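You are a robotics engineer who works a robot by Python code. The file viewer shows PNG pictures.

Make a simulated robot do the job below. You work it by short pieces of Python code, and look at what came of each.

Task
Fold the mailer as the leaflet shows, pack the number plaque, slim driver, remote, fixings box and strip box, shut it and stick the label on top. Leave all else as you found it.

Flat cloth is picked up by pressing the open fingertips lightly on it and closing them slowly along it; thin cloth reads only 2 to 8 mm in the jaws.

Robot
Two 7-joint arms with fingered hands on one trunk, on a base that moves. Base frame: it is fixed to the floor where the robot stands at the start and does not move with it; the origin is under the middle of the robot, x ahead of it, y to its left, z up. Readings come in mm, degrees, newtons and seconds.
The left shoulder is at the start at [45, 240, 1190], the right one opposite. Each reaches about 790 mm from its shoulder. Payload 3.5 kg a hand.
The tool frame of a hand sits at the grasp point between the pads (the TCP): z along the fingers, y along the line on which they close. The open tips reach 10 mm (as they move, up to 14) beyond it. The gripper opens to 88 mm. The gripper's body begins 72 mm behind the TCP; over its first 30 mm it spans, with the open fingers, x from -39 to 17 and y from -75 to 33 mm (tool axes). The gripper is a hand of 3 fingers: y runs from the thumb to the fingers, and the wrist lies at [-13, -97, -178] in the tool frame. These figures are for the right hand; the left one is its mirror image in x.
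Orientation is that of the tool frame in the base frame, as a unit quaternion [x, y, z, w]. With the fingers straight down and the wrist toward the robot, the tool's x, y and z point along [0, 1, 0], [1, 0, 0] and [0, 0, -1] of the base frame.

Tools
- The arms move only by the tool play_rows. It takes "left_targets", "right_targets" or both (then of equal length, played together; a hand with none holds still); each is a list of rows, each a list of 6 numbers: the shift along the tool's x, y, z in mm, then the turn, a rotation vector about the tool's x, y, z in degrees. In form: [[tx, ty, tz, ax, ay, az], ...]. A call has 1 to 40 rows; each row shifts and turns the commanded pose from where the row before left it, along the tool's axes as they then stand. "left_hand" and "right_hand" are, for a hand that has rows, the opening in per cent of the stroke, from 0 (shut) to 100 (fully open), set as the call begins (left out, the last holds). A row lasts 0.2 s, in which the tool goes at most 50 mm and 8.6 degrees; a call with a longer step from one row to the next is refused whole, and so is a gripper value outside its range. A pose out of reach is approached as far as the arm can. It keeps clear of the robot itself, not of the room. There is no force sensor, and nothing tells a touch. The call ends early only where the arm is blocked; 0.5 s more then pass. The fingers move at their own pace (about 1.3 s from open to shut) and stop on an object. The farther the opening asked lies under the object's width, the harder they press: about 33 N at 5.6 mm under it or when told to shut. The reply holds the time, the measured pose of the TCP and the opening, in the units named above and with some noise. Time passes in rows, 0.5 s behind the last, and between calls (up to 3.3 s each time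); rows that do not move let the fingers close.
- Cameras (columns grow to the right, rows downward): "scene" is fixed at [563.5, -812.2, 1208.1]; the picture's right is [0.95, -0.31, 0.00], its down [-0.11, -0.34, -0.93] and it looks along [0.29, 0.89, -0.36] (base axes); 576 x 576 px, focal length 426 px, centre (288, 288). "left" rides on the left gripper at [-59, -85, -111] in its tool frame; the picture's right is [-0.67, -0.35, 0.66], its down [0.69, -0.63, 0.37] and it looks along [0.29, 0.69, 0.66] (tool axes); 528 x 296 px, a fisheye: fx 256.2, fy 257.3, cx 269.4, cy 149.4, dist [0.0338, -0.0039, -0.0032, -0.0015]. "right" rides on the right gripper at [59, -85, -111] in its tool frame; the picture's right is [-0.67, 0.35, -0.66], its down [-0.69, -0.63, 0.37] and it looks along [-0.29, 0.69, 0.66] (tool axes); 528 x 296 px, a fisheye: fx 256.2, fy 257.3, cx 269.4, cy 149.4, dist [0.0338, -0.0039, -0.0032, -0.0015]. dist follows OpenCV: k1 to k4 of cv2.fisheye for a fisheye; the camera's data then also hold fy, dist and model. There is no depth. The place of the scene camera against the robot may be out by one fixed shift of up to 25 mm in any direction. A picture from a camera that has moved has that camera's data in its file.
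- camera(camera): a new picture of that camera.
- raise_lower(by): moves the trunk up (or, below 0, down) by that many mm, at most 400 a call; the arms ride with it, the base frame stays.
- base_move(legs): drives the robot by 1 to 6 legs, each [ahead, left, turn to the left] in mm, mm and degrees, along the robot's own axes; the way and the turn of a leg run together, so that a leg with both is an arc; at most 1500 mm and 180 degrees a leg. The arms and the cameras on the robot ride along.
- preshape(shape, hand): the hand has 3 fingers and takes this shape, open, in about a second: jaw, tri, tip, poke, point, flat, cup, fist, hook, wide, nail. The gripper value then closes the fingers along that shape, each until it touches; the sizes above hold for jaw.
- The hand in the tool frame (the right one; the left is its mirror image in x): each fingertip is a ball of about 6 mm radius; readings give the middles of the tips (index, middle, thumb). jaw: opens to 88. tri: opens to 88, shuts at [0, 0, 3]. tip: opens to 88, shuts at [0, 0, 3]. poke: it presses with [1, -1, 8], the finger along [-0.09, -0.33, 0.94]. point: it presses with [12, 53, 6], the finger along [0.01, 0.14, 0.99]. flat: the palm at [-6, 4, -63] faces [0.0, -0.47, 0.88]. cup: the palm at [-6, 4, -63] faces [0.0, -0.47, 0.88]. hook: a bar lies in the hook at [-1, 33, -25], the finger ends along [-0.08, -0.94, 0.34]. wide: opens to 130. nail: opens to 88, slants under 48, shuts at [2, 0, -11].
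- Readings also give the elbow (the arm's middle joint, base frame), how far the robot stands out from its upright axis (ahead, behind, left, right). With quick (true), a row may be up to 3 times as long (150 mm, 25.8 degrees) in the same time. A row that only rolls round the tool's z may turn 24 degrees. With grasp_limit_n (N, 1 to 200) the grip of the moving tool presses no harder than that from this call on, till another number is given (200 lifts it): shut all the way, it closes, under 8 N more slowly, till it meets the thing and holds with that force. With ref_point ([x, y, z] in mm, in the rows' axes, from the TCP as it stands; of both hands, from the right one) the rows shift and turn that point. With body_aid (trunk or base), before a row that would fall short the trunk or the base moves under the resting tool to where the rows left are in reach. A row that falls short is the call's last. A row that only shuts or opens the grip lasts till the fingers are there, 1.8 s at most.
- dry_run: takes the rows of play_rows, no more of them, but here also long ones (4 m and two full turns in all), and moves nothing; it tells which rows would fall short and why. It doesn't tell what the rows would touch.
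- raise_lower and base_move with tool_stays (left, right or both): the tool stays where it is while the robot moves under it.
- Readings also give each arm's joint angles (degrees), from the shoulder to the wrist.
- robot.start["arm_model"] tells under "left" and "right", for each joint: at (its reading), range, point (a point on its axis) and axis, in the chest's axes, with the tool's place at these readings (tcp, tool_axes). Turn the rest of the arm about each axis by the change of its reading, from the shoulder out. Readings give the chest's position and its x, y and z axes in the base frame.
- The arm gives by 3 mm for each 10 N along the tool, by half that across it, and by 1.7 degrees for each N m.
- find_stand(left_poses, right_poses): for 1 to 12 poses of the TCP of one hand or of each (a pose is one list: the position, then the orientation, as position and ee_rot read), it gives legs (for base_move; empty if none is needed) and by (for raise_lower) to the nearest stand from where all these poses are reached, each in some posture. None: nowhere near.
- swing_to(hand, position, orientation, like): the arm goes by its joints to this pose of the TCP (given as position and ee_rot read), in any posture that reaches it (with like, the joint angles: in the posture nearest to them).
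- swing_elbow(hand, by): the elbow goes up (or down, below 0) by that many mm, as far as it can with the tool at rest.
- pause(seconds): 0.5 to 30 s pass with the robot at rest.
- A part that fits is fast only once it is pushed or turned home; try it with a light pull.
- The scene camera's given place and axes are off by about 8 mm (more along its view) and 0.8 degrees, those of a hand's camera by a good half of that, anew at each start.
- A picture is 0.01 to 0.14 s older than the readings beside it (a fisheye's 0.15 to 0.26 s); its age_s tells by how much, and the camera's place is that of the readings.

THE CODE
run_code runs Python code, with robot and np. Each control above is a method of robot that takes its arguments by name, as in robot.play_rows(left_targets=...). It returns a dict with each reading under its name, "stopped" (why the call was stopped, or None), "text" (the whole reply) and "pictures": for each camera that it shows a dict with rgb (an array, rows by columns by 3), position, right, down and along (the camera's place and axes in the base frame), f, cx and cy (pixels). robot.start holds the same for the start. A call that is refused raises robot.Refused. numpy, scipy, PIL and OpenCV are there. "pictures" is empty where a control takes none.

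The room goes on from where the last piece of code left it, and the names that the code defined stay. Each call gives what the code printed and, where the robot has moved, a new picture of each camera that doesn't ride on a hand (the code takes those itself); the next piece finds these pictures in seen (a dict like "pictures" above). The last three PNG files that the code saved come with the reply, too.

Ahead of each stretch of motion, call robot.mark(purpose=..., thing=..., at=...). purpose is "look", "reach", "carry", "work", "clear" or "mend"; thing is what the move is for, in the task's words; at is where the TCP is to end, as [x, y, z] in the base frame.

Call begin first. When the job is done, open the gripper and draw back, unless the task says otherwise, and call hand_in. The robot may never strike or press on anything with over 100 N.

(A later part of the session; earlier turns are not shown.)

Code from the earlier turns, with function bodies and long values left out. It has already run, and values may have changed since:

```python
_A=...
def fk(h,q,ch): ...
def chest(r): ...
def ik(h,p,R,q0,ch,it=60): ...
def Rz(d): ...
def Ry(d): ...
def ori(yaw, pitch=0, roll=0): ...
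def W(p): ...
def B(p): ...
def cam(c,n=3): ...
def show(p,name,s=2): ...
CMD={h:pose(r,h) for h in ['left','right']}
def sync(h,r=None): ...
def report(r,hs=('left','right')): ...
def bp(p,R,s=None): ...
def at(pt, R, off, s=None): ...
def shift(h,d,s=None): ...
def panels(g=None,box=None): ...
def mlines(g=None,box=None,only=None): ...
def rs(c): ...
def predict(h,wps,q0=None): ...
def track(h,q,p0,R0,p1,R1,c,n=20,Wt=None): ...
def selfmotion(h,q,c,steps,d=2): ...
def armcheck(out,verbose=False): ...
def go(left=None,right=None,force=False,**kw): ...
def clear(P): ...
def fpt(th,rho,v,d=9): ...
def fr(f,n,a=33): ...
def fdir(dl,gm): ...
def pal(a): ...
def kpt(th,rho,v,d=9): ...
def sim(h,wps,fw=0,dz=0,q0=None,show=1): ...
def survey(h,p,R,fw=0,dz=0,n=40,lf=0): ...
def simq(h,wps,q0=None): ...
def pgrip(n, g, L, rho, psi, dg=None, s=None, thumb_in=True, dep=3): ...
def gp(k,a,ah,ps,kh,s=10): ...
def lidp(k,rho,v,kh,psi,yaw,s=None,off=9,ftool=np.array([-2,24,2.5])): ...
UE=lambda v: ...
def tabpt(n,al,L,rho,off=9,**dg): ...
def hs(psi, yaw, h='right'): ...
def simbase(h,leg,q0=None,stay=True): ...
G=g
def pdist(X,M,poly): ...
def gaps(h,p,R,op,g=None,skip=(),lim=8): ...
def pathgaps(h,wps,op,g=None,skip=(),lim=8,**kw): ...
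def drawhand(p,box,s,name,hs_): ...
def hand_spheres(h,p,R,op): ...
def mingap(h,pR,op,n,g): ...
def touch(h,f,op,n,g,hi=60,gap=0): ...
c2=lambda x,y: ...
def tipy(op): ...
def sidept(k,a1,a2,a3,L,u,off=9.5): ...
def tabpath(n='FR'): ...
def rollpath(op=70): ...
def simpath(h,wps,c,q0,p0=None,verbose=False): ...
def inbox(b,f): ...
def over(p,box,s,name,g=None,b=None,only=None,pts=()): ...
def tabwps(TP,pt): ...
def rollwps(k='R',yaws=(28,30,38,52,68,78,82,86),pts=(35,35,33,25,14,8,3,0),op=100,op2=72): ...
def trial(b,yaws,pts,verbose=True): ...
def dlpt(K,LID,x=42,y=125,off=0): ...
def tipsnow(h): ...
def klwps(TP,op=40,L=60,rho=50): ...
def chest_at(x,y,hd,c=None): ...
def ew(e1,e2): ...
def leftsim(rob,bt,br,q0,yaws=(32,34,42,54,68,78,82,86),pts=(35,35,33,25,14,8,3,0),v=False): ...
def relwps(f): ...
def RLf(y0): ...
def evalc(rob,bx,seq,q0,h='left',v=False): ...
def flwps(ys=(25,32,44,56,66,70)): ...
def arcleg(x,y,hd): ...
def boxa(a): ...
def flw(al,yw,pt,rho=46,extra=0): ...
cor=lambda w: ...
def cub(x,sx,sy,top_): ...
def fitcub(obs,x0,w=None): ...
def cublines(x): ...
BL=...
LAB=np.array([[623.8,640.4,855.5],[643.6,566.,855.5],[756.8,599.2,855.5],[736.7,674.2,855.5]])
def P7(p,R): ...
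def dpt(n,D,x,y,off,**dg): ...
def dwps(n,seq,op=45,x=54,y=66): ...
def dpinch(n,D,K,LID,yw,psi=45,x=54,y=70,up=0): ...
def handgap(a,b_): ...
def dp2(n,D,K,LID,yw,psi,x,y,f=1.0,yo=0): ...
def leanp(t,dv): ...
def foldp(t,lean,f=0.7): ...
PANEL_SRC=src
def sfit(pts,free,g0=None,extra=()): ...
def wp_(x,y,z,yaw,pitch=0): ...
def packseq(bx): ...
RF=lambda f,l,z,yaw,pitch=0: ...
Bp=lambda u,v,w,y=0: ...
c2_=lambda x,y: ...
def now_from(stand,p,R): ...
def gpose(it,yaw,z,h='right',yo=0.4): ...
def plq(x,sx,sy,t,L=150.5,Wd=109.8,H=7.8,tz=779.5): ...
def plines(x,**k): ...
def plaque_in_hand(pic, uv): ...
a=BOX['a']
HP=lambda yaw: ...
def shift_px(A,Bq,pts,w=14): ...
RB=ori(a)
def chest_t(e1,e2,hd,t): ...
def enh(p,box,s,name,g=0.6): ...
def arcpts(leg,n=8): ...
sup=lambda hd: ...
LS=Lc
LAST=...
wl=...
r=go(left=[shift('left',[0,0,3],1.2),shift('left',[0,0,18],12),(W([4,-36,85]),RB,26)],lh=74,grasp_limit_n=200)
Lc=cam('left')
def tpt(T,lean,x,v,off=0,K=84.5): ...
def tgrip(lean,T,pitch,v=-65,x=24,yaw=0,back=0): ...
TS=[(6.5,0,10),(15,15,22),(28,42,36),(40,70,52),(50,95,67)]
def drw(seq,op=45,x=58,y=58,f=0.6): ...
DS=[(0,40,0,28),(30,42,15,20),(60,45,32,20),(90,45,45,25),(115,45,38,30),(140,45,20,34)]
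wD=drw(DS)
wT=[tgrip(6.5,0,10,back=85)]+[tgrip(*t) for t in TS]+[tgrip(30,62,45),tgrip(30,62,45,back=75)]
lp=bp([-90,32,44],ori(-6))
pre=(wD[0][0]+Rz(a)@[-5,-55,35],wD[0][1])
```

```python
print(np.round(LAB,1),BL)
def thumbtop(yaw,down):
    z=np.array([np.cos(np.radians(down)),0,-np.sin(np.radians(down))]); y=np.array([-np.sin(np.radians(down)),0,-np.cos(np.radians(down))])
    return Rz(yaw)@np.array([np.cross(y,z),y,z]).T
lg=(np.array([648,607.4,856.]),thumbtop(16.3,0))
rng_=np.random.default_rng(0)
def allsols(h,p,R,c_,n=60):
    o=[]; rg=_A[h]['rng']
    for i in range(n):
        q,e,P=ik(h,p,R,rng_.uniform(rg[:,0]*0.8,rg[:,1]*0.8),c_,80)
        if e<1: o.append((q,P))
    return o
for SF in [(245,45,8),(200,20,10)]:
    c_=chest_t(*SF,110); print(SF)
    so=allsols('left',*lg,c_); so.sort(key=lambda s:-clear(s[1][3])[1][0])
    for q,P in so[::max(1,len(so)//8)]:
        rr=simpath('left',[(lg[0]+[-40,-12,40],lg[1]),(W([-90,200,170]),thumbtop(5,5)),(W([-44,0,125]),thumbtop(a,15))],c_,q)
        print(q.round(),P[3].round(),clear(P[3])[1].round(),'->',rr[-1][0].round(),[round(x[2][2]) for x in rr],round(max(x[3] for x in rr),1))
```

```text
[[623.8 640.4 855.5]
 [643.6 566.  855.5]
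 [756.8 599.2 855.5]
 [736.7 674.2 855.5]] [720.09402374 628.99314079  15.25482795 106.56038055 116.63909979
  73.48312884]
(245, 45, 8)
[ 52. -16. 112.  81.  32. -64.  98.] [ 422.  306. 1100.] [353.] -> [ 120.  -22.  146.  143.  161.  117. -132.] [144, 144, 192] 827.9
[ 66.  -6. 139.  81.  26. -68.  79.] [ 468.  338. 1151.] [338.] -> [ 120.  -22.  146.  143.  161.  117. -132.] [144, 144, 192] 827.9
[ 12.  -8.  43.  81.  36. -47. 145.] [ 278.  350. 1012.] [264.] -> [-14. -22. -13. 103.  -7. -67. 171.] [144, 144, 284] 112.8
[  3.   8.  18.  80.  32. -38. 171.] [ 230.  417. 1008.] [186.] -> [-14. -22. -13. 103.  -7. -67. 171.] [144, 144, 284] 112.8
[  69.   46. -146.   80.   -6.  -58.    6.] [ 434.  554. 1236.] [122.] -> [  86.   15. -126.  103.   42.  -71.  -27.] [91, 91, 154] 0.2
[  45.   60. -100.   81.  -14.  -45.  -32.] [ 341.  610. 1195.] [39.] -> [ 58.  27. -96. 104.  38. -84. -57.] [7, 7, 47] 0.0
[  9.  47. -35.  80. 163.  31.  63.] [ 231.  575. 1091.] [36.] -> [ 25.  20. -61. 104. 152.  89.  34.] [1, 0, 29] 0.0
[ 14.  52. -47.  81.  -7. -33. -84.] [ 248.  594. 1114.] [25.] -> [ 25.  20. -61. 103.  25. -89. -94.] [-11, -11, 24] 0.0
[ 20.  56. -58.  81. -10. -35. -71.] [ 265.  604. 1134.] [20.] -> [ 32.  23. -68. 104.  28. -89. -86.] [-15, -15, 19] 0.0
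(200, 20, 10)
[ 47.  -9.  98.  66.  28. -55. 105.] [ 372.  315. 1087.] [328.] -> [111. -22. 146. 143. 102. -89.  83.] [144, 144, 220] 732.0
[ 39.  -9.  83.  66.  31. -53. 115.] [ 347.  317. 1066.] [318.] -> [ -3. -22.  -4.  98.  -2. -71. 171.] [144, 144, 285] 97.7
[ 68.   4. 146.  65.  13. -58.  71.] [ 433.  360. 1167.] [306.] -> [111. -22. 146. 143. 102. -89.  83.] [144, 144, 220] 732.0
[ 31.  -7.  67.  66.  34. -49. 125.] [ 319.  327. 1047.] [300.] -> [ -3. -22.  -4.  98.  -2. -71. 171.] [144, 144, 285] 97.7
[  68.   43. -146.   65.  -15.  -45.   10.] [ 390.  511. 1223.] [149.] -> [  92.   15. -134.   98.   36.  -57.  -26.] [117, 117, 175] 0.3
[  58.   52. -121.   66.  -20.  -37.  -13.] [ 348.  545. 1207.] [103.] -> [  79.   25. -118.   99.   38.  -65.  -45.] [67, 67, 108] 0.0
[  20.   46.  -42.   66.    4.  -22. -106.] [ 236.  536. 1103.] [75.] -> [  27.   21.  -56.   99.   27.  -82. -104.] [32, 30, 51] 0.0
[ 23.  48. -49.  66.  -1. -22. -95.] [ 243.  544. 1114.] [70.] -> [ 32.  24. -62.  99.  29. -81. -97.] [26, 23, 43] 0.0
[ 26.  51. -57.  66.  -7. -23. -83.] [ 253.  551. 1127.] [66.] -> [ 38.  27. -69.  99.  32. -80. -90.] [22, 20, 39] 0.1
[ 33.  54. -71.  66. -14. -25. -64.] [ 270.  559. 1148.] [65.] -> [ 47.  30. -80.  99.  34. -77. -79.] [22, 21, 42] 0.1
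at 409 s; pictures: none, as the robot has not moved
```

```python
for SF in [(245,45,8),(220,30,10)]:
    c_=chest_t(*SF,110); print(SF)
    for pit in (60,66):
        R_=ori(16.3,pit); lg=(np.array([648,607.4,856.])-R_@[0,0,3],R_)
        print(pit,[(nm,round(c[2]-r_-780.5)) for c,r_,nm in hand_spheres('left',*lg,25) if c[2]-r_<815])
        simpath('left',[lp,(W([-90,200,170]),ori(5,30)),(lg[0]+[-50,-15,25],R_),lg,(lg[0]+[-40,-12,60],R_),(W([-70,200,170]),ori(5,pit)),(W([-44,0,125]),ori(a,pit)),(W([-44,0,108]),ori(a,75))],c_,LAST['left_joint angles'],None,True)
```

```text
(245, 45, 8)
60 [('wrist', 32)]
   [ 11.  18. -43.  98.  20. -71.  52.] [ 261.  444. 1019.] [730. 555. 168.] 0.0
   [ -6.  35. -25. 121.  -4. -50.  63.] [ 161.  521. 1048.] [748. 555.  65.] 0.0
   [ -2.  -2.  34.  76. -59.  41.  35.] [ 202.  369. 1001.] [692. 693.  65.] 0.3
   [ 10.   2.  38.  57. -57.  47.  25.] [ 263.  399. 1010.] [692. 827. 117.] 0.3
   [ -4.  -1.  30.  84. -61.  33.  45.] [ 195.  373. 1001.] [696. 829. 118.] 0.1
   [-15. -12.   8. 102. -71.  25.  50.] [ 153.  296. 1011.] [640. 681. 118.] 0.0
   [-17. -22.  -9.  84. -47.  31.   6.] [ 163.  239. 1029.] [585. 514. 260.] 0.3
   [ -6. -21.  -1.  62. -44.  64. -15.] [ 206.  257. 1020.] [584. 513. 329.] 0.3
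66 [('wrist', 27), ('wrist', 11), ('camera', 32), ('camera', 21)]
   [ 11.  18. -43.  98.  20. -71.  52.] [ 261.  444. 1019.] [730. 555. 168.] 0.0
   [ -6.  35. -25. 121.  -4. -50.  63.] [ 161.  521. 1048.] [748. 555.  65.] 0.0
   [  1.  -3.  38.  69. -58.  53.  25.] [ 219.  368. 1002.] [677. 693.  65.] 0.2
   [ 13.   4.  42.  47. -56.  60.  13.] [ 279.  408. 1015.] [686. 827. 117.] 0.2
   [ -0.  -3.  36.  78. -60.  45.  34.] [ 213.  365. 1001.] [685. 829. 118.] 0.2
   [-13. -18.  16.  97. -70.  39.  37.] [ 171.  272. 1016.] [612. 681. 118.] 0.0
   [-14. -22.  -7.  78. -45.  42.  -2.] [ 173.  242. 1027.] [584. 514. 260.] 0.3
   [ -6. -20.  -1.  62. -44.  64. -15.] [ 206.  257. 1020.] [584. 513. 329.] 0.3
(220, 30, 10)
60 [('wrist', 32)]
   [ 15.  19. -43.  94.  24. -68.  48.] [ 251.  429. 1026.] [718. 555. 178.] 0.0
   [ -2.  35. -23. 116.   2. -47.  57.] [ 153.  501. 1048.] [737. 555.  81.] 0.0
   [  2.   5.  27.  69. -48.  39.  30.] [ 193.  383. 1005.] [708. 693.  81.] 0.3
   [ 16.   9.  32.  45. -47.  48.  18.] [ 263.  413. 1024.] [708. 827. 117.] 0.3
   [  1.   6.  24.  77. -49.  30.  39.] [ 185.  388. 1005.] [711. 829. 118.] 0.2
   [-10.  -3.   4.  97. -56.  18.  45.] [ 143.  320. 1003.] [665. 681. 118.] 0.0
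   [-12. -22.  -5.  82. -54.  31.  14.] [ 162.  221. 1025.] [568. 514. 249.] 0.3
   [ -1. -20.   4.  58. -49.  65. -11.] [ 205.  241. 1020.] [568. 513. 344.] 0.3
66 [('wrist', 27), ('wrist', 11), ('camera', 32), ('camera', 21)]
   [ 15.  19. -43.  94.  24. -68.  48.] [ 251.  429. 1026.] [718. 555. 178.] 0.0
   [ -2.  35. -23. 116.   2. -47.  57.] [ 153.  501. 1048.] [737. 555.  81.] 0.0
   [  5.   4.  32.  61. -49.  51.  21.] [ 210.  381. 1007.] [696. 693.  81.] 0.2
   [ 21.  11.  36.  30. -48.  64.   6.] [ 286.  428. 1037.] [702. 827. 117.] 0.1
   [  4.   4.  30.  70. -50.  43.  29.] [ 203.  378. 1005.] [701. 829. 118.] 0.1
   [ -8. -10.  11.  92. -57.  33.  34.] [ 158.  292. 1005.] [634. 681. 118.] 0.0
   [ -9. -22.  -2.  76. -51.  42.   4.] [ 172.  224. 1024.] [568. 514. 260.] 0.3
   [ -1. -20.   3.  58. -48.  65. -11.] [ 205.  241. 1019.] [568. 513. 344.] 0.3
at 409 s; pictures: none, as the robot has not moved
```

```python
SF=(235,25,10); leg=arcleg(*ew(*SF[:2]),SF[2]); print(leg)
hl=bp([-90,34,122],ori(-6))
wl=[(W([-20,-20,122]),RB),hl]; pathgaps('left',wl,90,lim=12)
ql=simpath('left',wl,chest(LAST),LAST['left_joint angles'])[-1][0]; qr=LAST['right_joint angles']; ok=True
for e1,e2,hd_ in arcpts(leg,5):
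    c_=chest_t(e1,e2,hd_,110); ql,e,P=ik('left',*hl,ql,c_); p,R,Pr,_=fk('right',qr,c_)
    hg_=handgap(hl,(p,R)); ok&=(hg_>50 and e<1 and e1+sup(hd_)<500 and clear(Pr[3])[0][0]>100 and not gaps('right',p,R,65,lim=20))
    print(round(e1),round(e2),round(hd_),'front',round(e1+sup(hd_)),ql.round(),round(e),clear(P[3])[1].round(),'R',B(p).round(),clear(Pr[3])[0].round(),round(hg_),gaps('right',p,R,65,lim=40))
if ok:
    robot.mark(purpose='reach',thing='front wall of the mailer (to steady it)',at=[float(x) for x in W([-90,34,44])])
    r=go(left=wl,lh=30,step=34)
    r=robot.base_move(legs=[leg],tool_stays='left'); LAST=r; print(r['stopped'],r['robot x, y, heading']); report(r); sync('left'); sync('right')
    S=cam('scene'); Lc=cam('left'); Rc=cam('right')
    over(S,(100,120,320,340),4.5,'s.png'); over(Lc,(0,0,528,296),2,'l.png'); over(Rc,(0,0,528,296),2,'r.png')
```

```text
[10.86898580586607, -63.68987573841286, 35.3]
254 86 -25 front 490 [-15.  21. -21. 131.  19. -94.  68.] 0 [142.] R [ -49. -298.  292.] [244.] 231 []
247 75 -18 front 479 [ -9.  21. -24. 127.  22. -94.  65.] 0 [150.] R [ -26. -259.  292.] [235.] 213 []
242 63 -11 front 466 [ -3.  21. -26. 123.  25. -93.  61.] 0 [158.] R [  -8. -218.  292.] [229.] 190 []
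238 51 -4 front 451 [  2.  20. -29. 119.  28. -91.  57.] 0 [167.] R [   4. -175.  292.] [226.] 166 []
236 38 3 front 434 [  7.  19. -33. 115.  30. -90.  53.] 0 [176.] R [  11. -131.  292.] [228.] 143 []
235 25 10 front 416 [ 12.  18. -36. 111.  32. -88.  49.] 0 [186.] R [ 13. -86. 292.] [237.] 120 []
left B [-89.5  32.8 123.9] err [ 0.5 -1.2  1.9] aerr 0.3 w 56.8 q [-14, 22, -22, 131, 20, -96, 70] elb [318.0, 493.0, 1025.0]
   tipsB [[-65.1, 25.2, 120.6], [-63.2, 38.9, 120.6], [-130.0, 37.2, 121.3]]
t 410.3 stopped None chest [190.6, 174.3, 1302.0]
None [214.1, 97.1, 11.2]
left B [-90.3  37.8 123.8] err [-0.3  3.8  1.8] aerr 1.3 w 38.9 q [12, 18, -37, 112, 32, -89, 51] elb [252.0, 426.0, 1021.0]
   tipsB [[-65.7, 30.7, 120.6], [-64.9, 44.9, 121.8], [-116.3, 40.3, 121.9]]
right B [ 15.5 -77.3 289.4] err [ 59.6 218.5   1.5] aerr 36.0 w 57.5 q [30, -3, -16, 113, 44, -130, 62] elb [434.0, -62.0, 1054.0]
   tipsB [[42.8, -56.9, 285.8], [51.5, -70.6, 285.8], [-15.9, -92.8, 286.6]]
t 416.1 stopped None chest [192.6, 95.9, 1302.7]
at 416 s; pictures: scene, s.png, l.png, r.png
```

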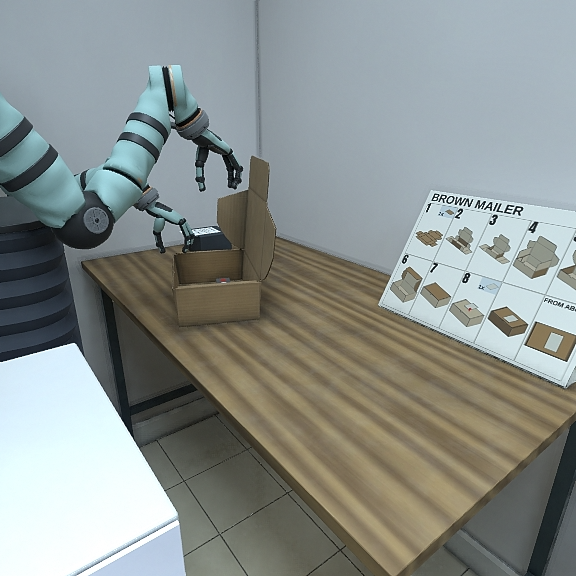

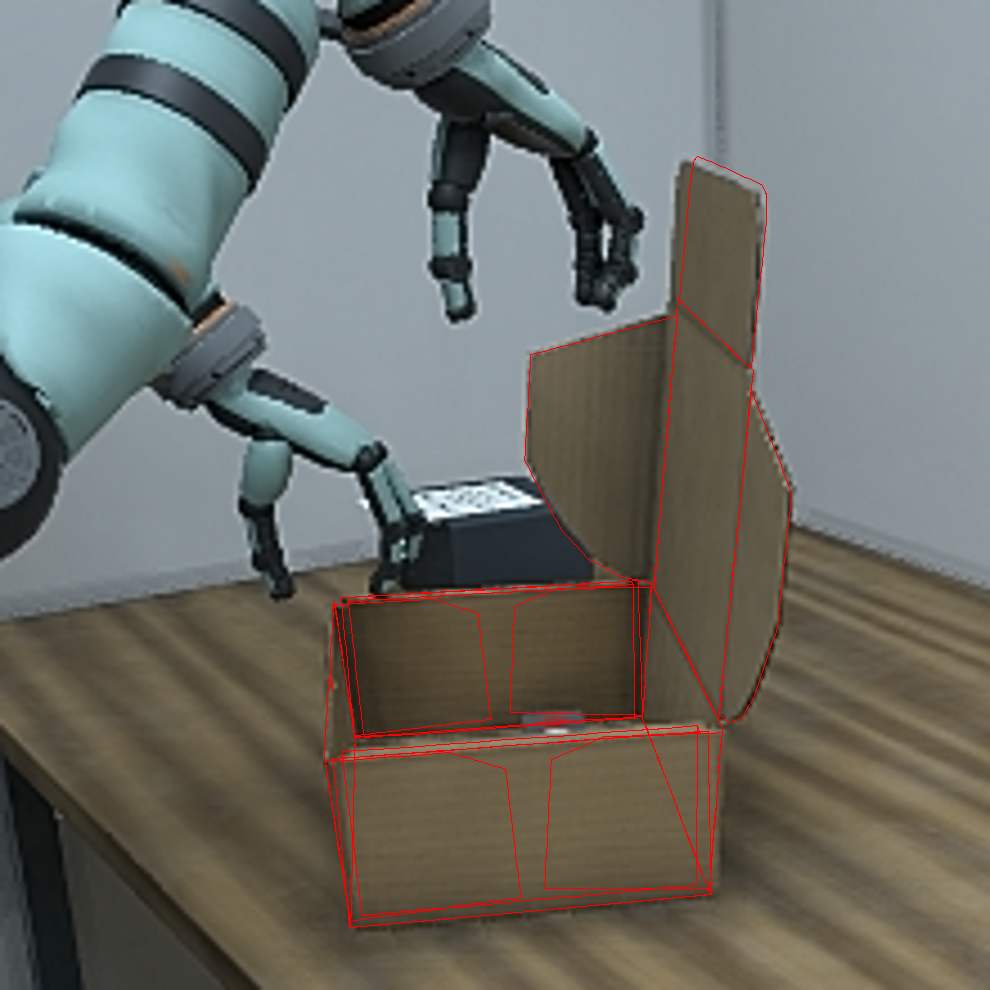

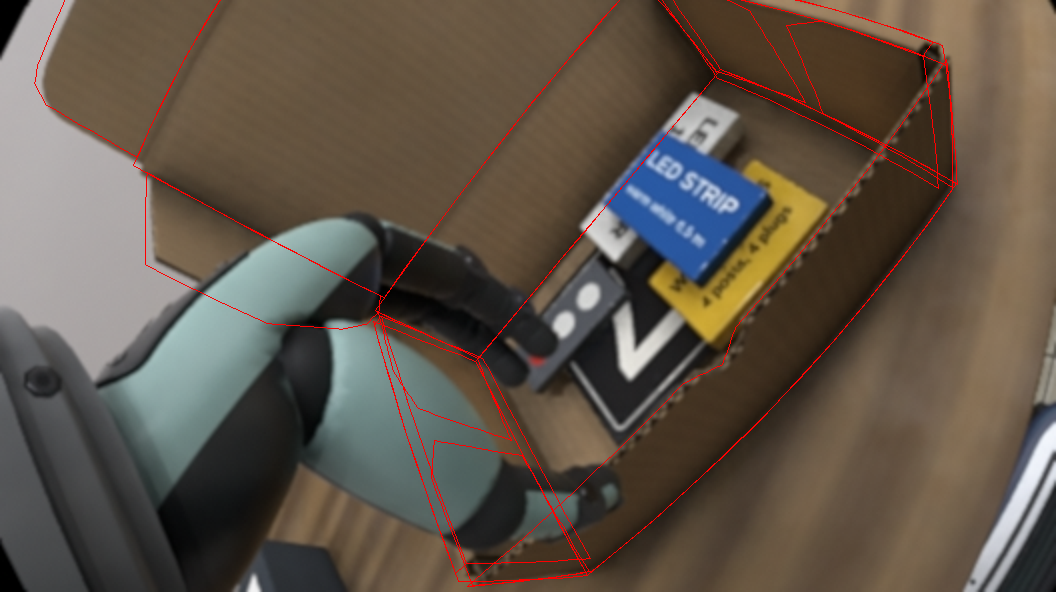

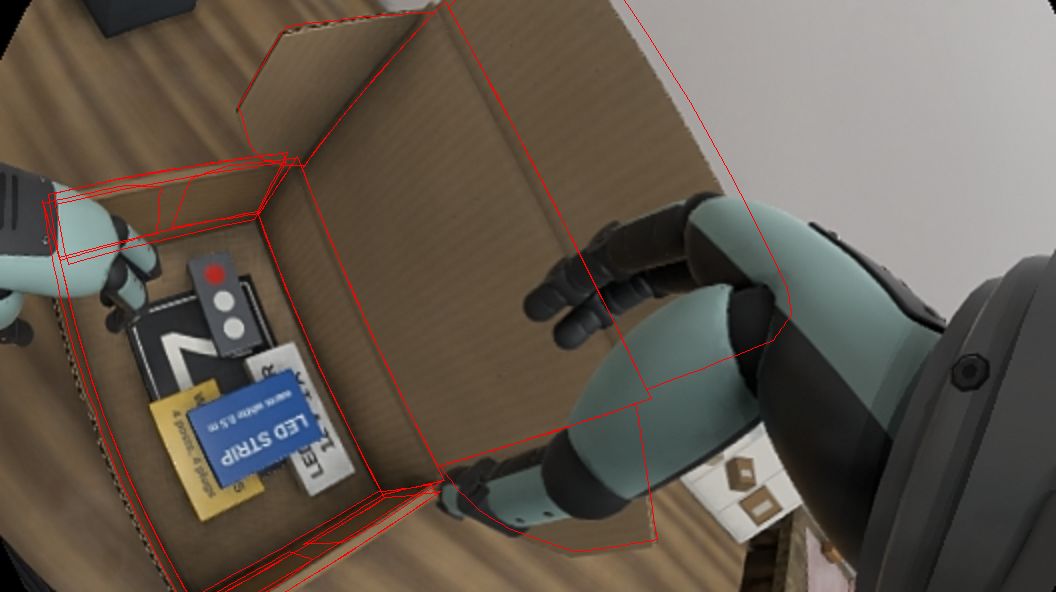

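```python
PANEL_SRC=PANEL_SRC.replace("rect(172,119)","rect(170,119)").replace("child(Ld,172,0,0","child(Ld,170,0,0"); exec(PANEL_SRC)
G.update(LID=-0.5,K=84.5,T=0,DL=91.5,DR=-3,F=87)
pg_=tgrip(6,0,10,back=80); g0=tgrip(6,0,10)
wr=[(W([55,-72,352]),ori(a+14,5)),pg_,g0+(18,)]
lp=bp([-90,36,44],ori(-5))
pathgaps('right',wr,45,lim=8); pathgaps('left',[lp],45,lim=8)
robot.mark(purpose='reach',thing='tuck of the lid (left hand: front wall)',at=[float(x) for x in g0[0]])
r=go(left=[lp+(9,)],right=wr,lh=30,rh=31,step=30)
S=cam('scene'); Lc=cam('left'); Rc=cam('right')
over(S,(100,90,320,340),4,'s.png'); over(Lc,(0,0,528,296),2,'l.png'); over(Rc,(0,0,528,296),2,'r.png')
```

```text
11 [113. -64. 333.] ['T:middle3 7']
13 [116. -65. 283.] ['T:palm 2']
left B [-92.3  35.1  43. ] err [-2.3 -0.9 -1. ] aerr 0.3 w 38.9 q [11, 18, -42, 98, 22, -70, 48] elb [242.0, 426.0, 1019.0]
   tipsB [[-67.7, 28.0, 39.7], [-67.0, 42.2, 40.9], [-118.4, 37.7, 41.2]]
right B [114.1 -65.  281.9] err [-1.6 -0.  -1.1] aerr 0.3 w 40.8 q [47, 15, -35, 92, 39, -116, 98] elb [524.0, -110.0, 1121.0]
   tipsB [[140.7, -59.8, 283.3], [140.7, -74.3, 283.6], [87.9, -64.8, 275.6]]
t 418.7 stopped None chest [193.1, 95.9, 1302.2]
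at 419 s; pictures: scene, s.png, l.png, r.png
```

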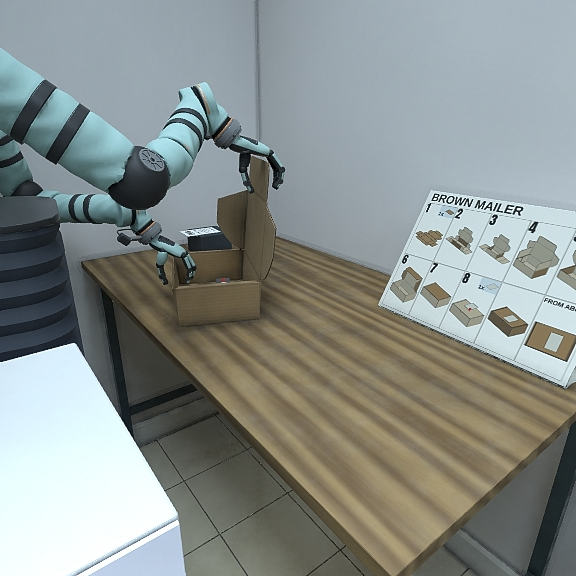

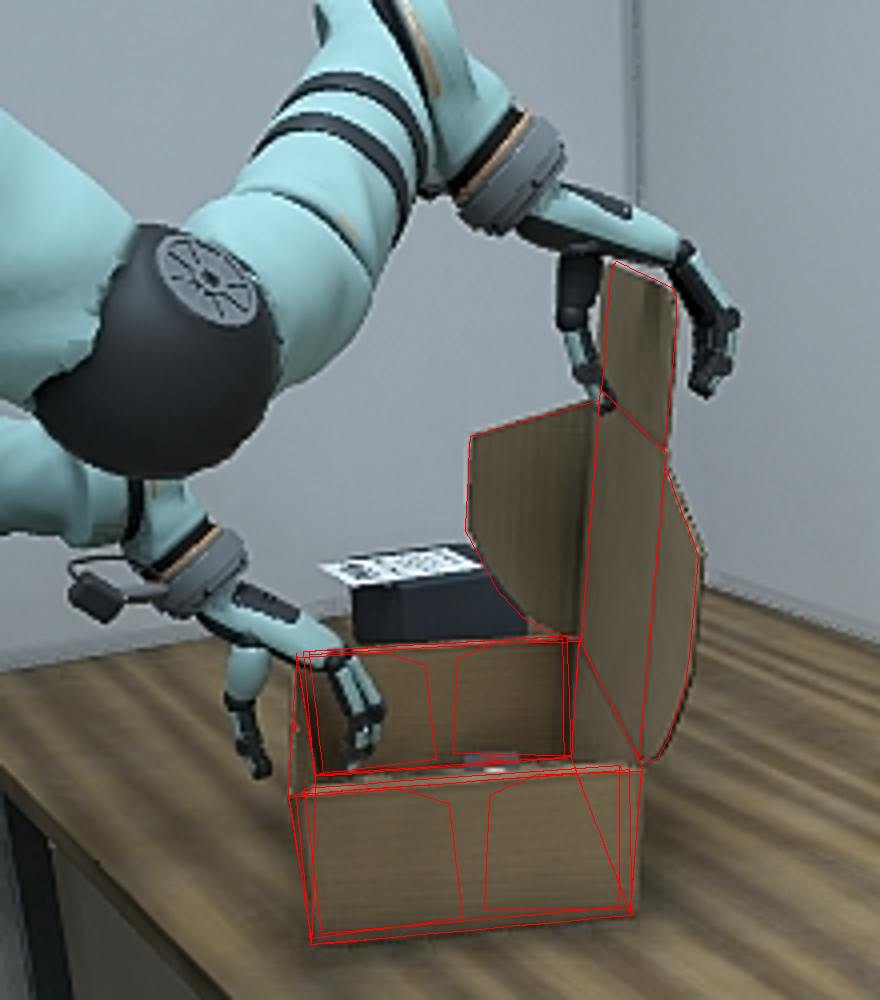

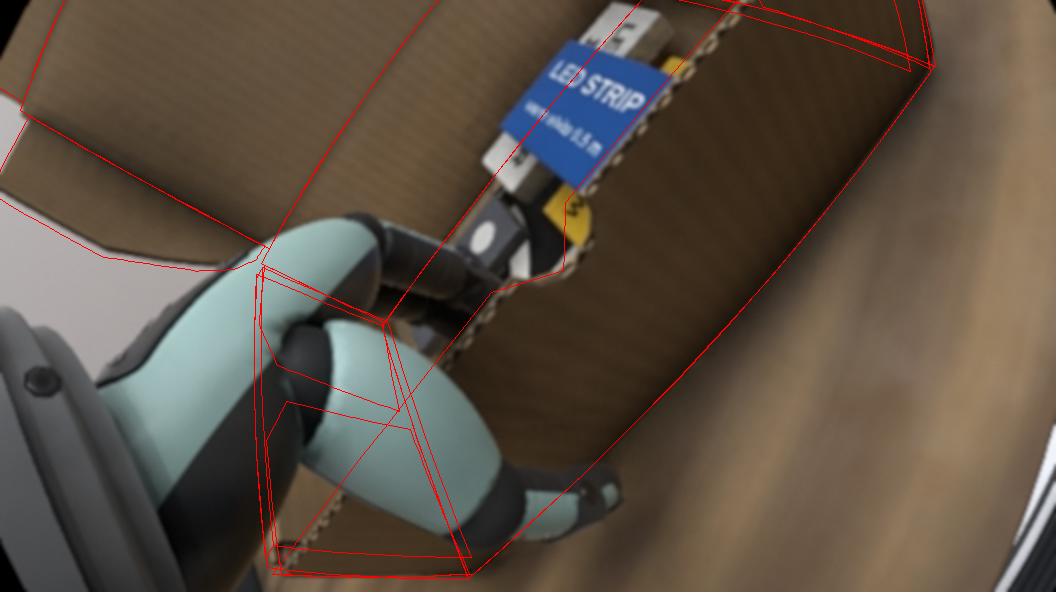

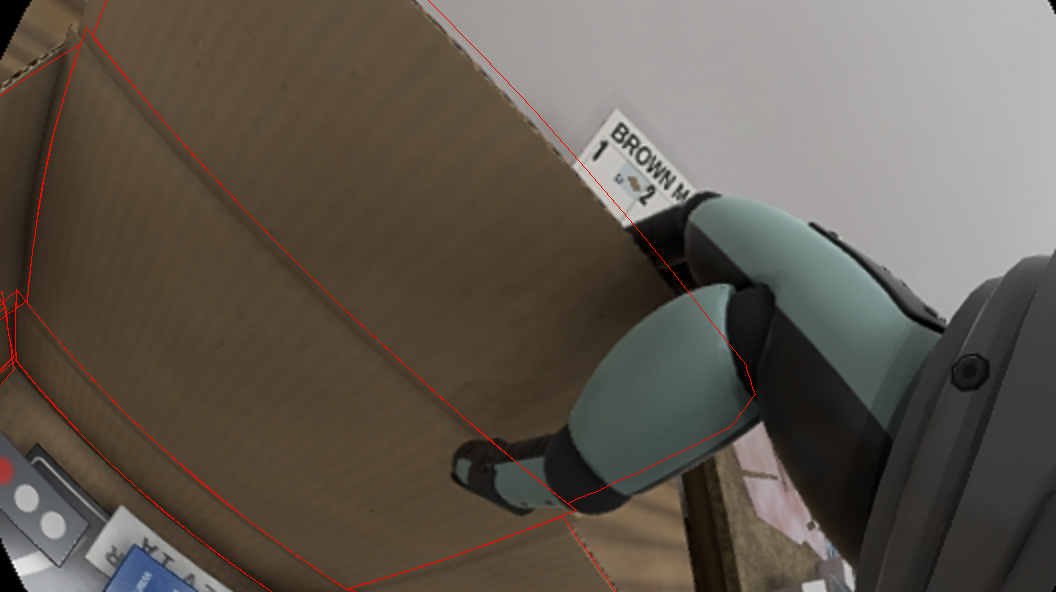

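```python
robot.mark(purpose='work',thing='tuck of the lid',at=[float(x) for x in g0[0]])
r=go(left=[shift('left',[1.5,0,0])],right=[shift('right',[1,0,0])],lh=0,rh=0,hold=5,grasp_limit_n=200)
r=go(left=[shift('left',[0,0,-7],4)],lh=0)
report(r,['right']); print(r['right_fingertips'],r['left_fingertips'])
S=cam('scene'); Rc=cam('right')
over(S,(100,90,320,340),4,'s.png'); over(Rc,(0,0,528,296),2,'r.png')
```

```text
left B [-90.1  36.5  44.6] err [-1.6  0.5  0.6] aerr 0.3 w 1.7 q [11, 18, -42, 98, 22, -70, 48] elb [243.0, 424.0, 1019.0]
   tipsB [[-85.1, 30.8, 41.1], [-82.2, 44.7, 41.4], [-99.4, 36.6, 41.6]]
right B [115.3 -63.9 281. ] err [-1.3  1.1 -2. ] aerr 0.3 w 2.8 q [48, 15, -35, 92, 38, -116, 98] elb [524.0, -110.0, 1121.0]
   tipsB [[123.2, -59.0, 280.0], [119.3, -73.5, 277.7], [106.2, -63.7, 276.3]]
t 420.4 stopped None chest [193.0, 95.9, 1302.2]
left B [-91.   35.9  39.7] err [-2.5 -0.1  2.7] aerr 0.2 w 0.0 q [11, 18, -42, 97, 22, -69, 48] elb [248.0, 425.0, 1016.0]
   tipsB [[-88.4, 30.7, 36.3], [-88.9, 44.1, 39.1], [-97.6, 36.4, 37.6]]
t 421.5 stopped None chest [191.3, 96.0, 1302.4]
right B [114.5 -64.8 280.9] err [-2.2  0.2 -2.1] aerr 0.2 w 0.0 q [48, 15, -36, 92, 38, -116, 98] elb [525.0, -110.0, 1120.0]
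   tipsB [[117.5, -59.7, 279.5], [117.7, -73.6, 278.6], [108.5, -64.4, 277.8]]
t 421.5 stopped None chest [191.3, 96.0, 1302.4]
[[5.1, 2.8, 1.9], [-8.8, 2.8, 2.8], [0.4, -6.4, 2.0]] [[-5.0, 3.0, 3.4], [8.4, 1.4, 0.6], [-0.1, -6.6, 2.1]]
at 421 s; pictures: scene, s.png, r.png
```

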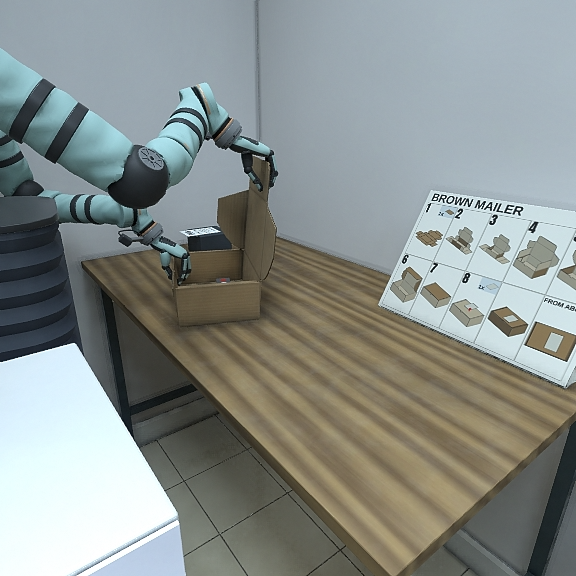

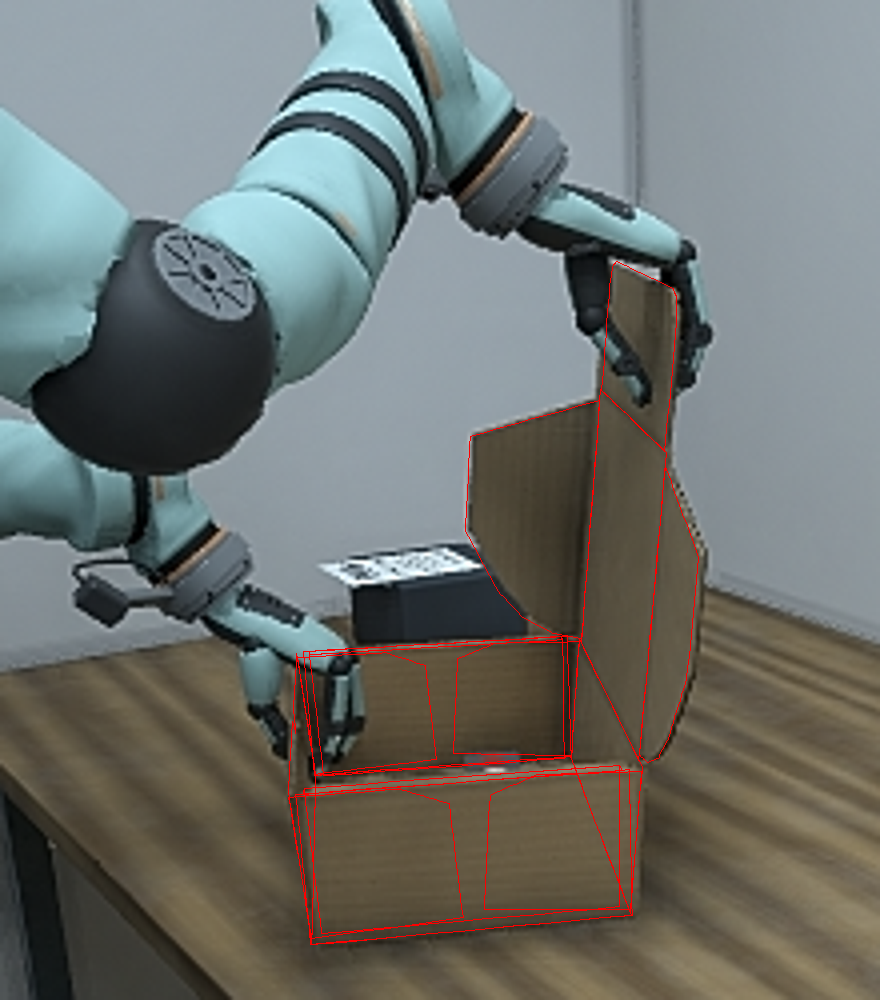

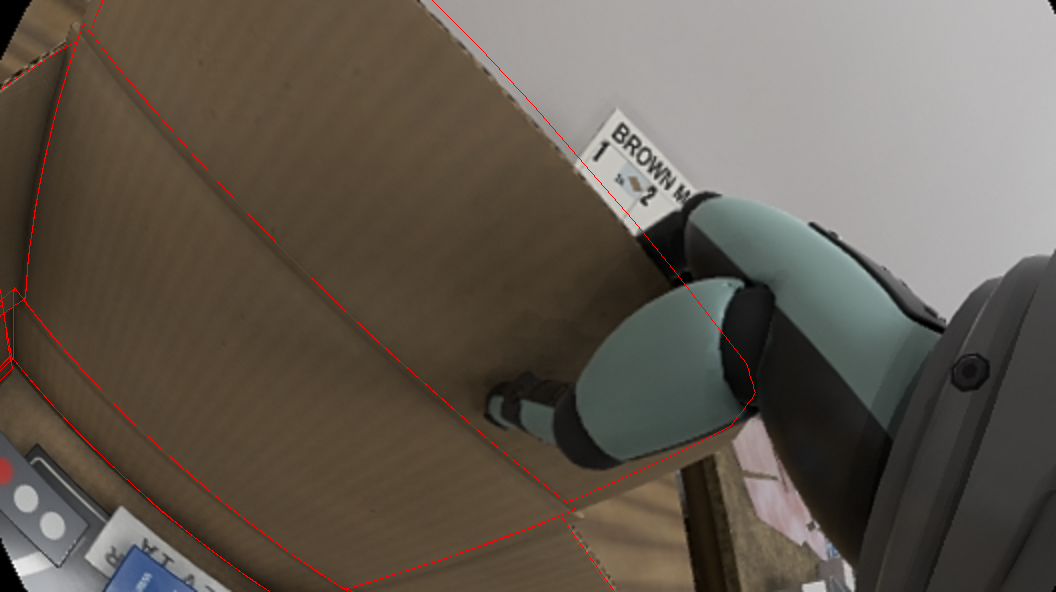

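```python
wT=[tgrip(*t) for t in [(15,15,22),(28,42,36),(40,68,50),(50,92,64)]]
simpath('right',wT,chest(LAST),LAST['right_joint angles'],None,True)
robot.mark(purpose='work',thing='tuck of the lid',at=[float(x) for x in wT[-1][0]])
r=go(left=[shift('left',[0,0,-5],3)],right=wT[:2],step=14,astep=5,lh=0,rh=0)
S=cam('scene'); Rc=cam('right'); g=dict(G,T=42,LID=5.5-28)
over(S,(100,90,350,340),4,'s.png',g=g); over(Rc,(0,0,528,296),2,'r.png',g=g)
```

```text
[  48.   19.  -44.   91.   25. -104.  100.] [ 528. -129. 1124.] [247. 513. 597.] 0.0
   [ 48.  21. -53.  84.   7. -92. 108.] [ 529. -136. 1126.] [245. 490. 597.] 0.0
   [ 49.  19. -61.  72. -14. -85. 122.] [ 525. -124. 1121.] [244. 471. 598.] 0.1
   [ 50.  12. -68.  50. -33. -84. 143.] [ 515.  -85. 1113.] [247. 464. 601.] 0.3
left B [-87.6  35.9  40.3] err [ 0.9 -0.1  8.3] aerr 0.2 w 0.0 q [12, 18, -42, 96, 22, -68, 48] elb [246.0, 425.0, 1018.0]
   tipsB [[-85.0, 30.6, 36.9], [-85.5, 44.1, 39.7], [-93.8, 35.5, 38.2]]
right B [165.3 -61.7 264.4] err [-2.8  3.3  1.5] aerr 0.8 w 0.0 q [48, 21, -53, 85, 8, -92, 108] elb [526.0, -137.0, 1125.0]
   tipsB [[168.1, -57.3, 263.4], [169.3, -70.5, 263.7], [160.8, -61.6, 259.3]]
t 423.1 stopped None chest [189.9, 96.0, 1302.3]
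at 423 s; pictures: scene, s.png, r.png
```

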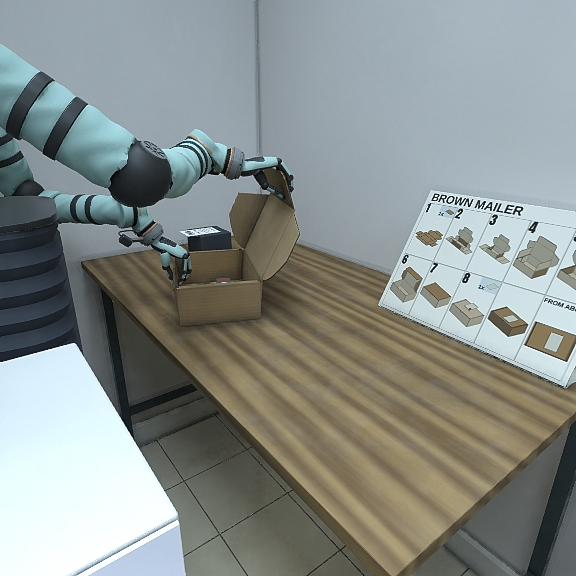

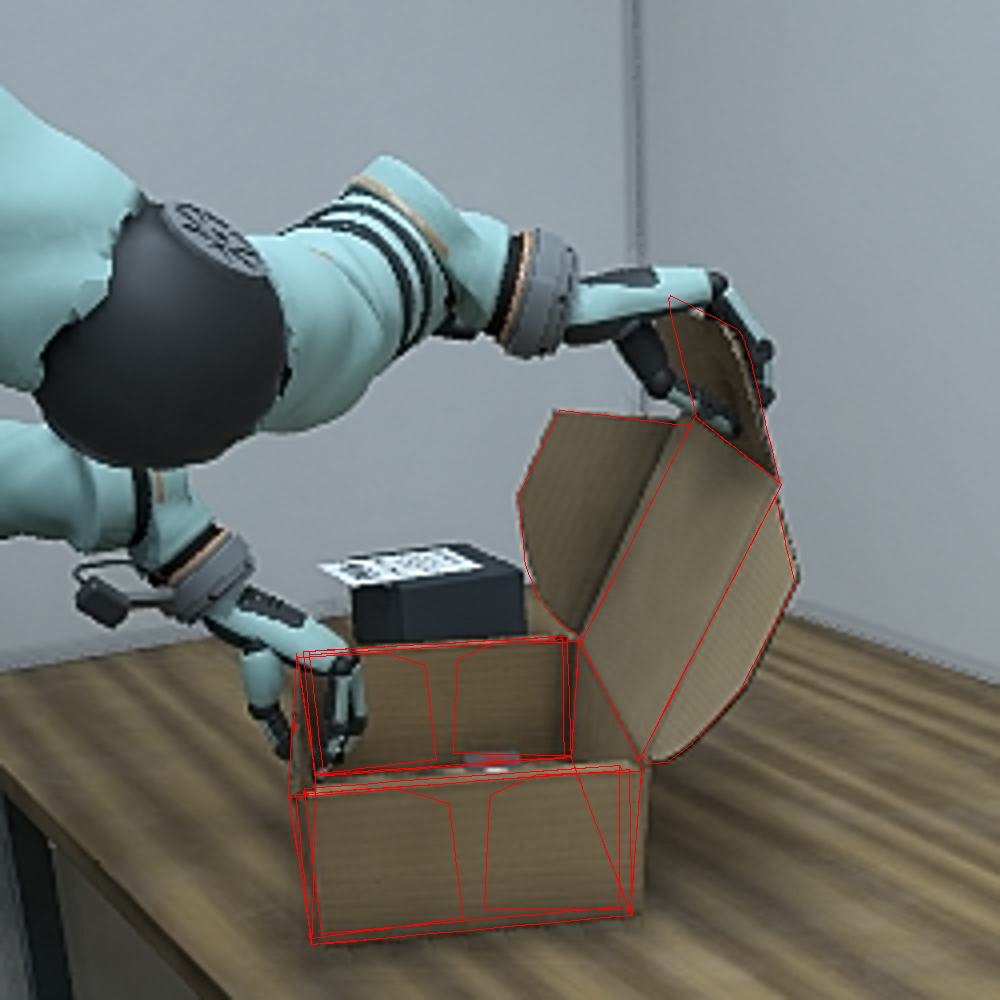

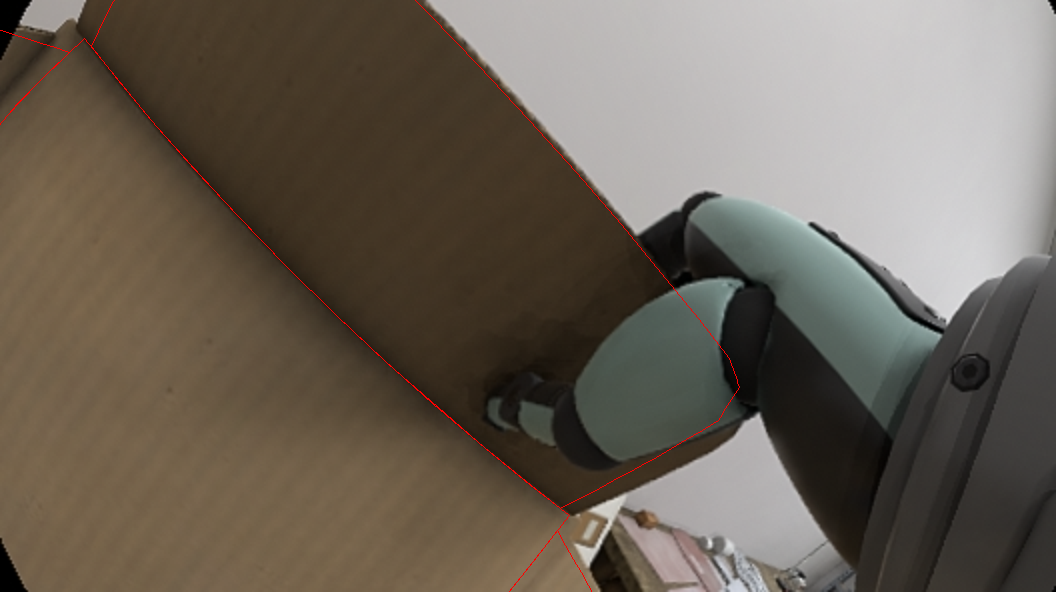

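```python
wT=[tgrip(*t) for t in [(40,70,48),(50,93,60)]]
r=go(right=wT,step=14,astep=5)
S=cam('scene'); Rc=cam('right'); g=dict(G,T=93,LID=5.5-50)
over(S,(100,90,350,340),4,'s.png',g=g); over(Rc,(0,0,528,296),2,'r.png',g=g); report(r,['left'])
```

```text
right B [205.9 -62.  219. ] err [-1.3  3.   3.6] aerr 0.6 w 0.0 q [50, 14, -67, 56, -27, -83, 137] elb [524.0, -99.0, 1119.0]
   tipsB [[209.9, -57.0, 220.2], [210.9, -71.1, 219.6], [203.7, -61.0, 213.5]]
t 424.5 stopped None chest [190.2, 96.2, 1302.0]
left B [-87.6  35.9  40.2] err [ 0.9 -0.1  8.2] aerr 0.2 w 0.0 q [12, 18, -42, 96, 22, -68, 48] elb [246.0, 425.0, 1018.0]
   tipsB [[-85.0, 30.6, 36.8], [-85.5, 44.1, 39.6], [-93.8, 35.5, 38.1]]
t 424.5 stopped None chest [190.2, 96.2, 1302.0]
at 424 s; pictures: scene, s.png, r.png
```

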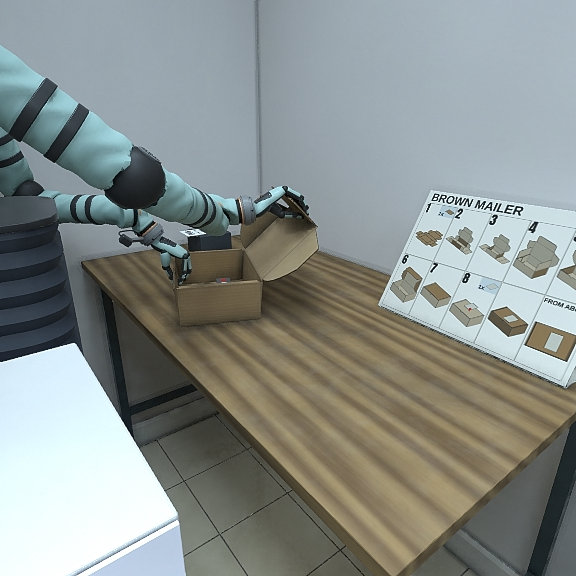

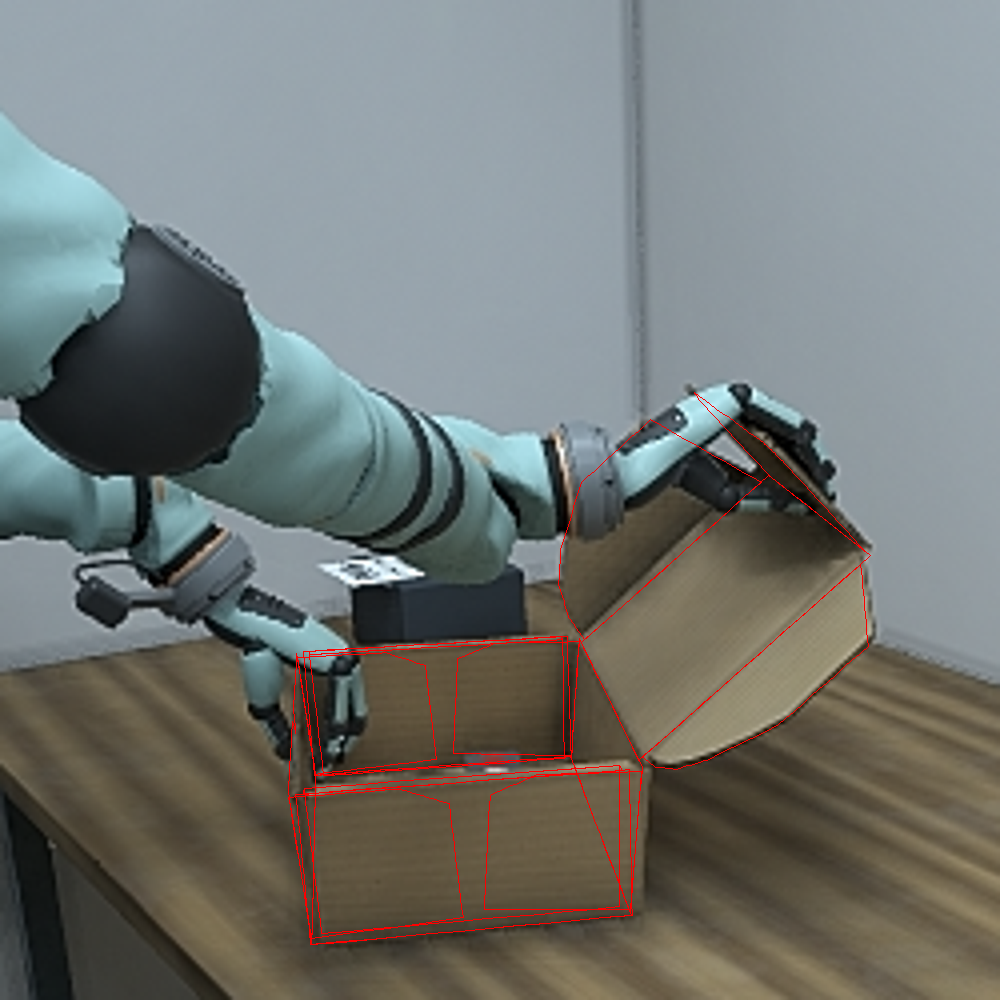

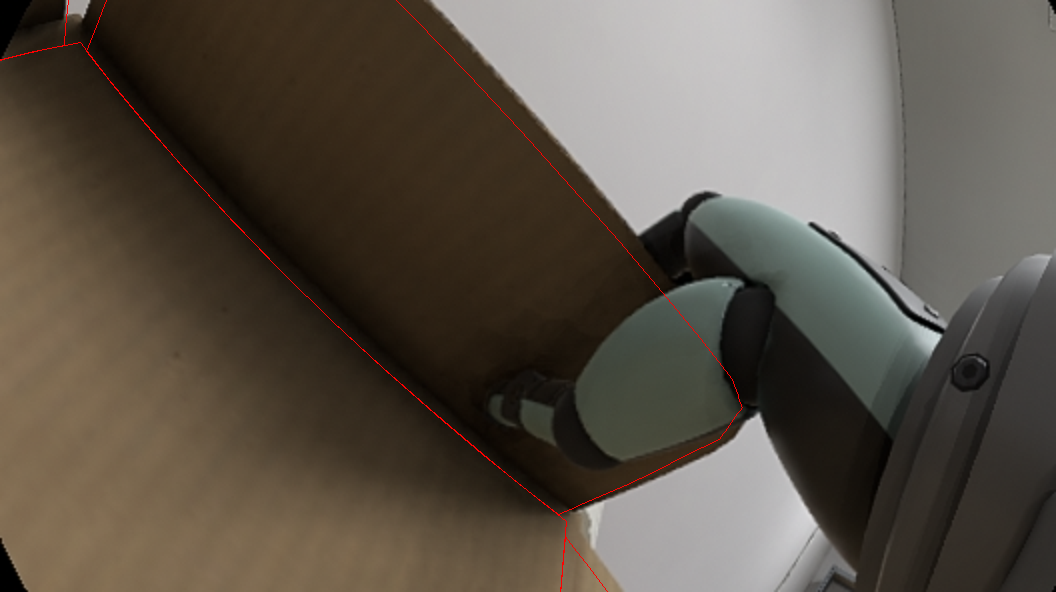

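```python
import inspect
S=cam('scene'); PL=cam('left'); PR=cam('right')
G.update(LID=-44.5,T=92)
over(S,(100,100,330,330),4,'s.png')
show(PL,'l.png'); show(PR,'r.png')
report(LAST)
print(PANEL_SRC)
```

```text
left B [-87.6  35.9  40.2] err [ 0.9 -0.1  8.2] aerr 0.2 w 0.0 q [12, 18, -42, 96, 22, -68, 48] elb [246.0, 425.0, 1018.0]
   tipsB [[-85.0, 30.6, 36.8], [-85.5, 44.1, 39.6], [-93.8, 35.5, 38.1]]
right B [205.9 -62.  219. ] err [-1.3  3.   3.6] aerr 0.6 w 0.0 q [50, 14, -67, 56, -27, -83, 137] elb [524.0, -99.0, 1119.0]
   tipsB [[209.9, -57.0, 220.2], [210.9, -71.1, 219.6], [203.7, -61.0, 213.5]]
t 424.5 stopped None chest [190.2, 96.2, 1302.0]
    Ld=child(K,87.5,0,0,g['LID']); add('LID',Ld,rect(170,119))
    du=lambda s:[(0,s*3),(20,s*6),(41,s*16),(58,s*33),(82,s*73),(82,s*134),(0,s*163)]
    add('DL',child(Ld,0,119,90,g['DL']),du(-1)); add('DR',child(Ld,0,-119,-90,g['DR']),du(1))
    add('T',child(Ld,170,0,0,g['T']),[(0,-114),(66,-114),(78,-107),(81,-96),(81,96),(78,107),(66,114),(0,114)])
    for s,yaw,k in ((-1,-90,'R'),(1,90,'L')):
        O=child(M0,0,s*B_,yaw,g[k+'1']); add(k+'1',O,rect(88,88))
        Bq=child(O,88,0,0,g[k+'2']); add(k+'2',Bq,rect(8,84))
        add(k+'3',child(Bq,8,0,0,g[k+'3']),[(0,-84),(86,-82),(86,82),(0,84)])
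    return out
at 424 s; pictures: s.png, l.png, r.png
```

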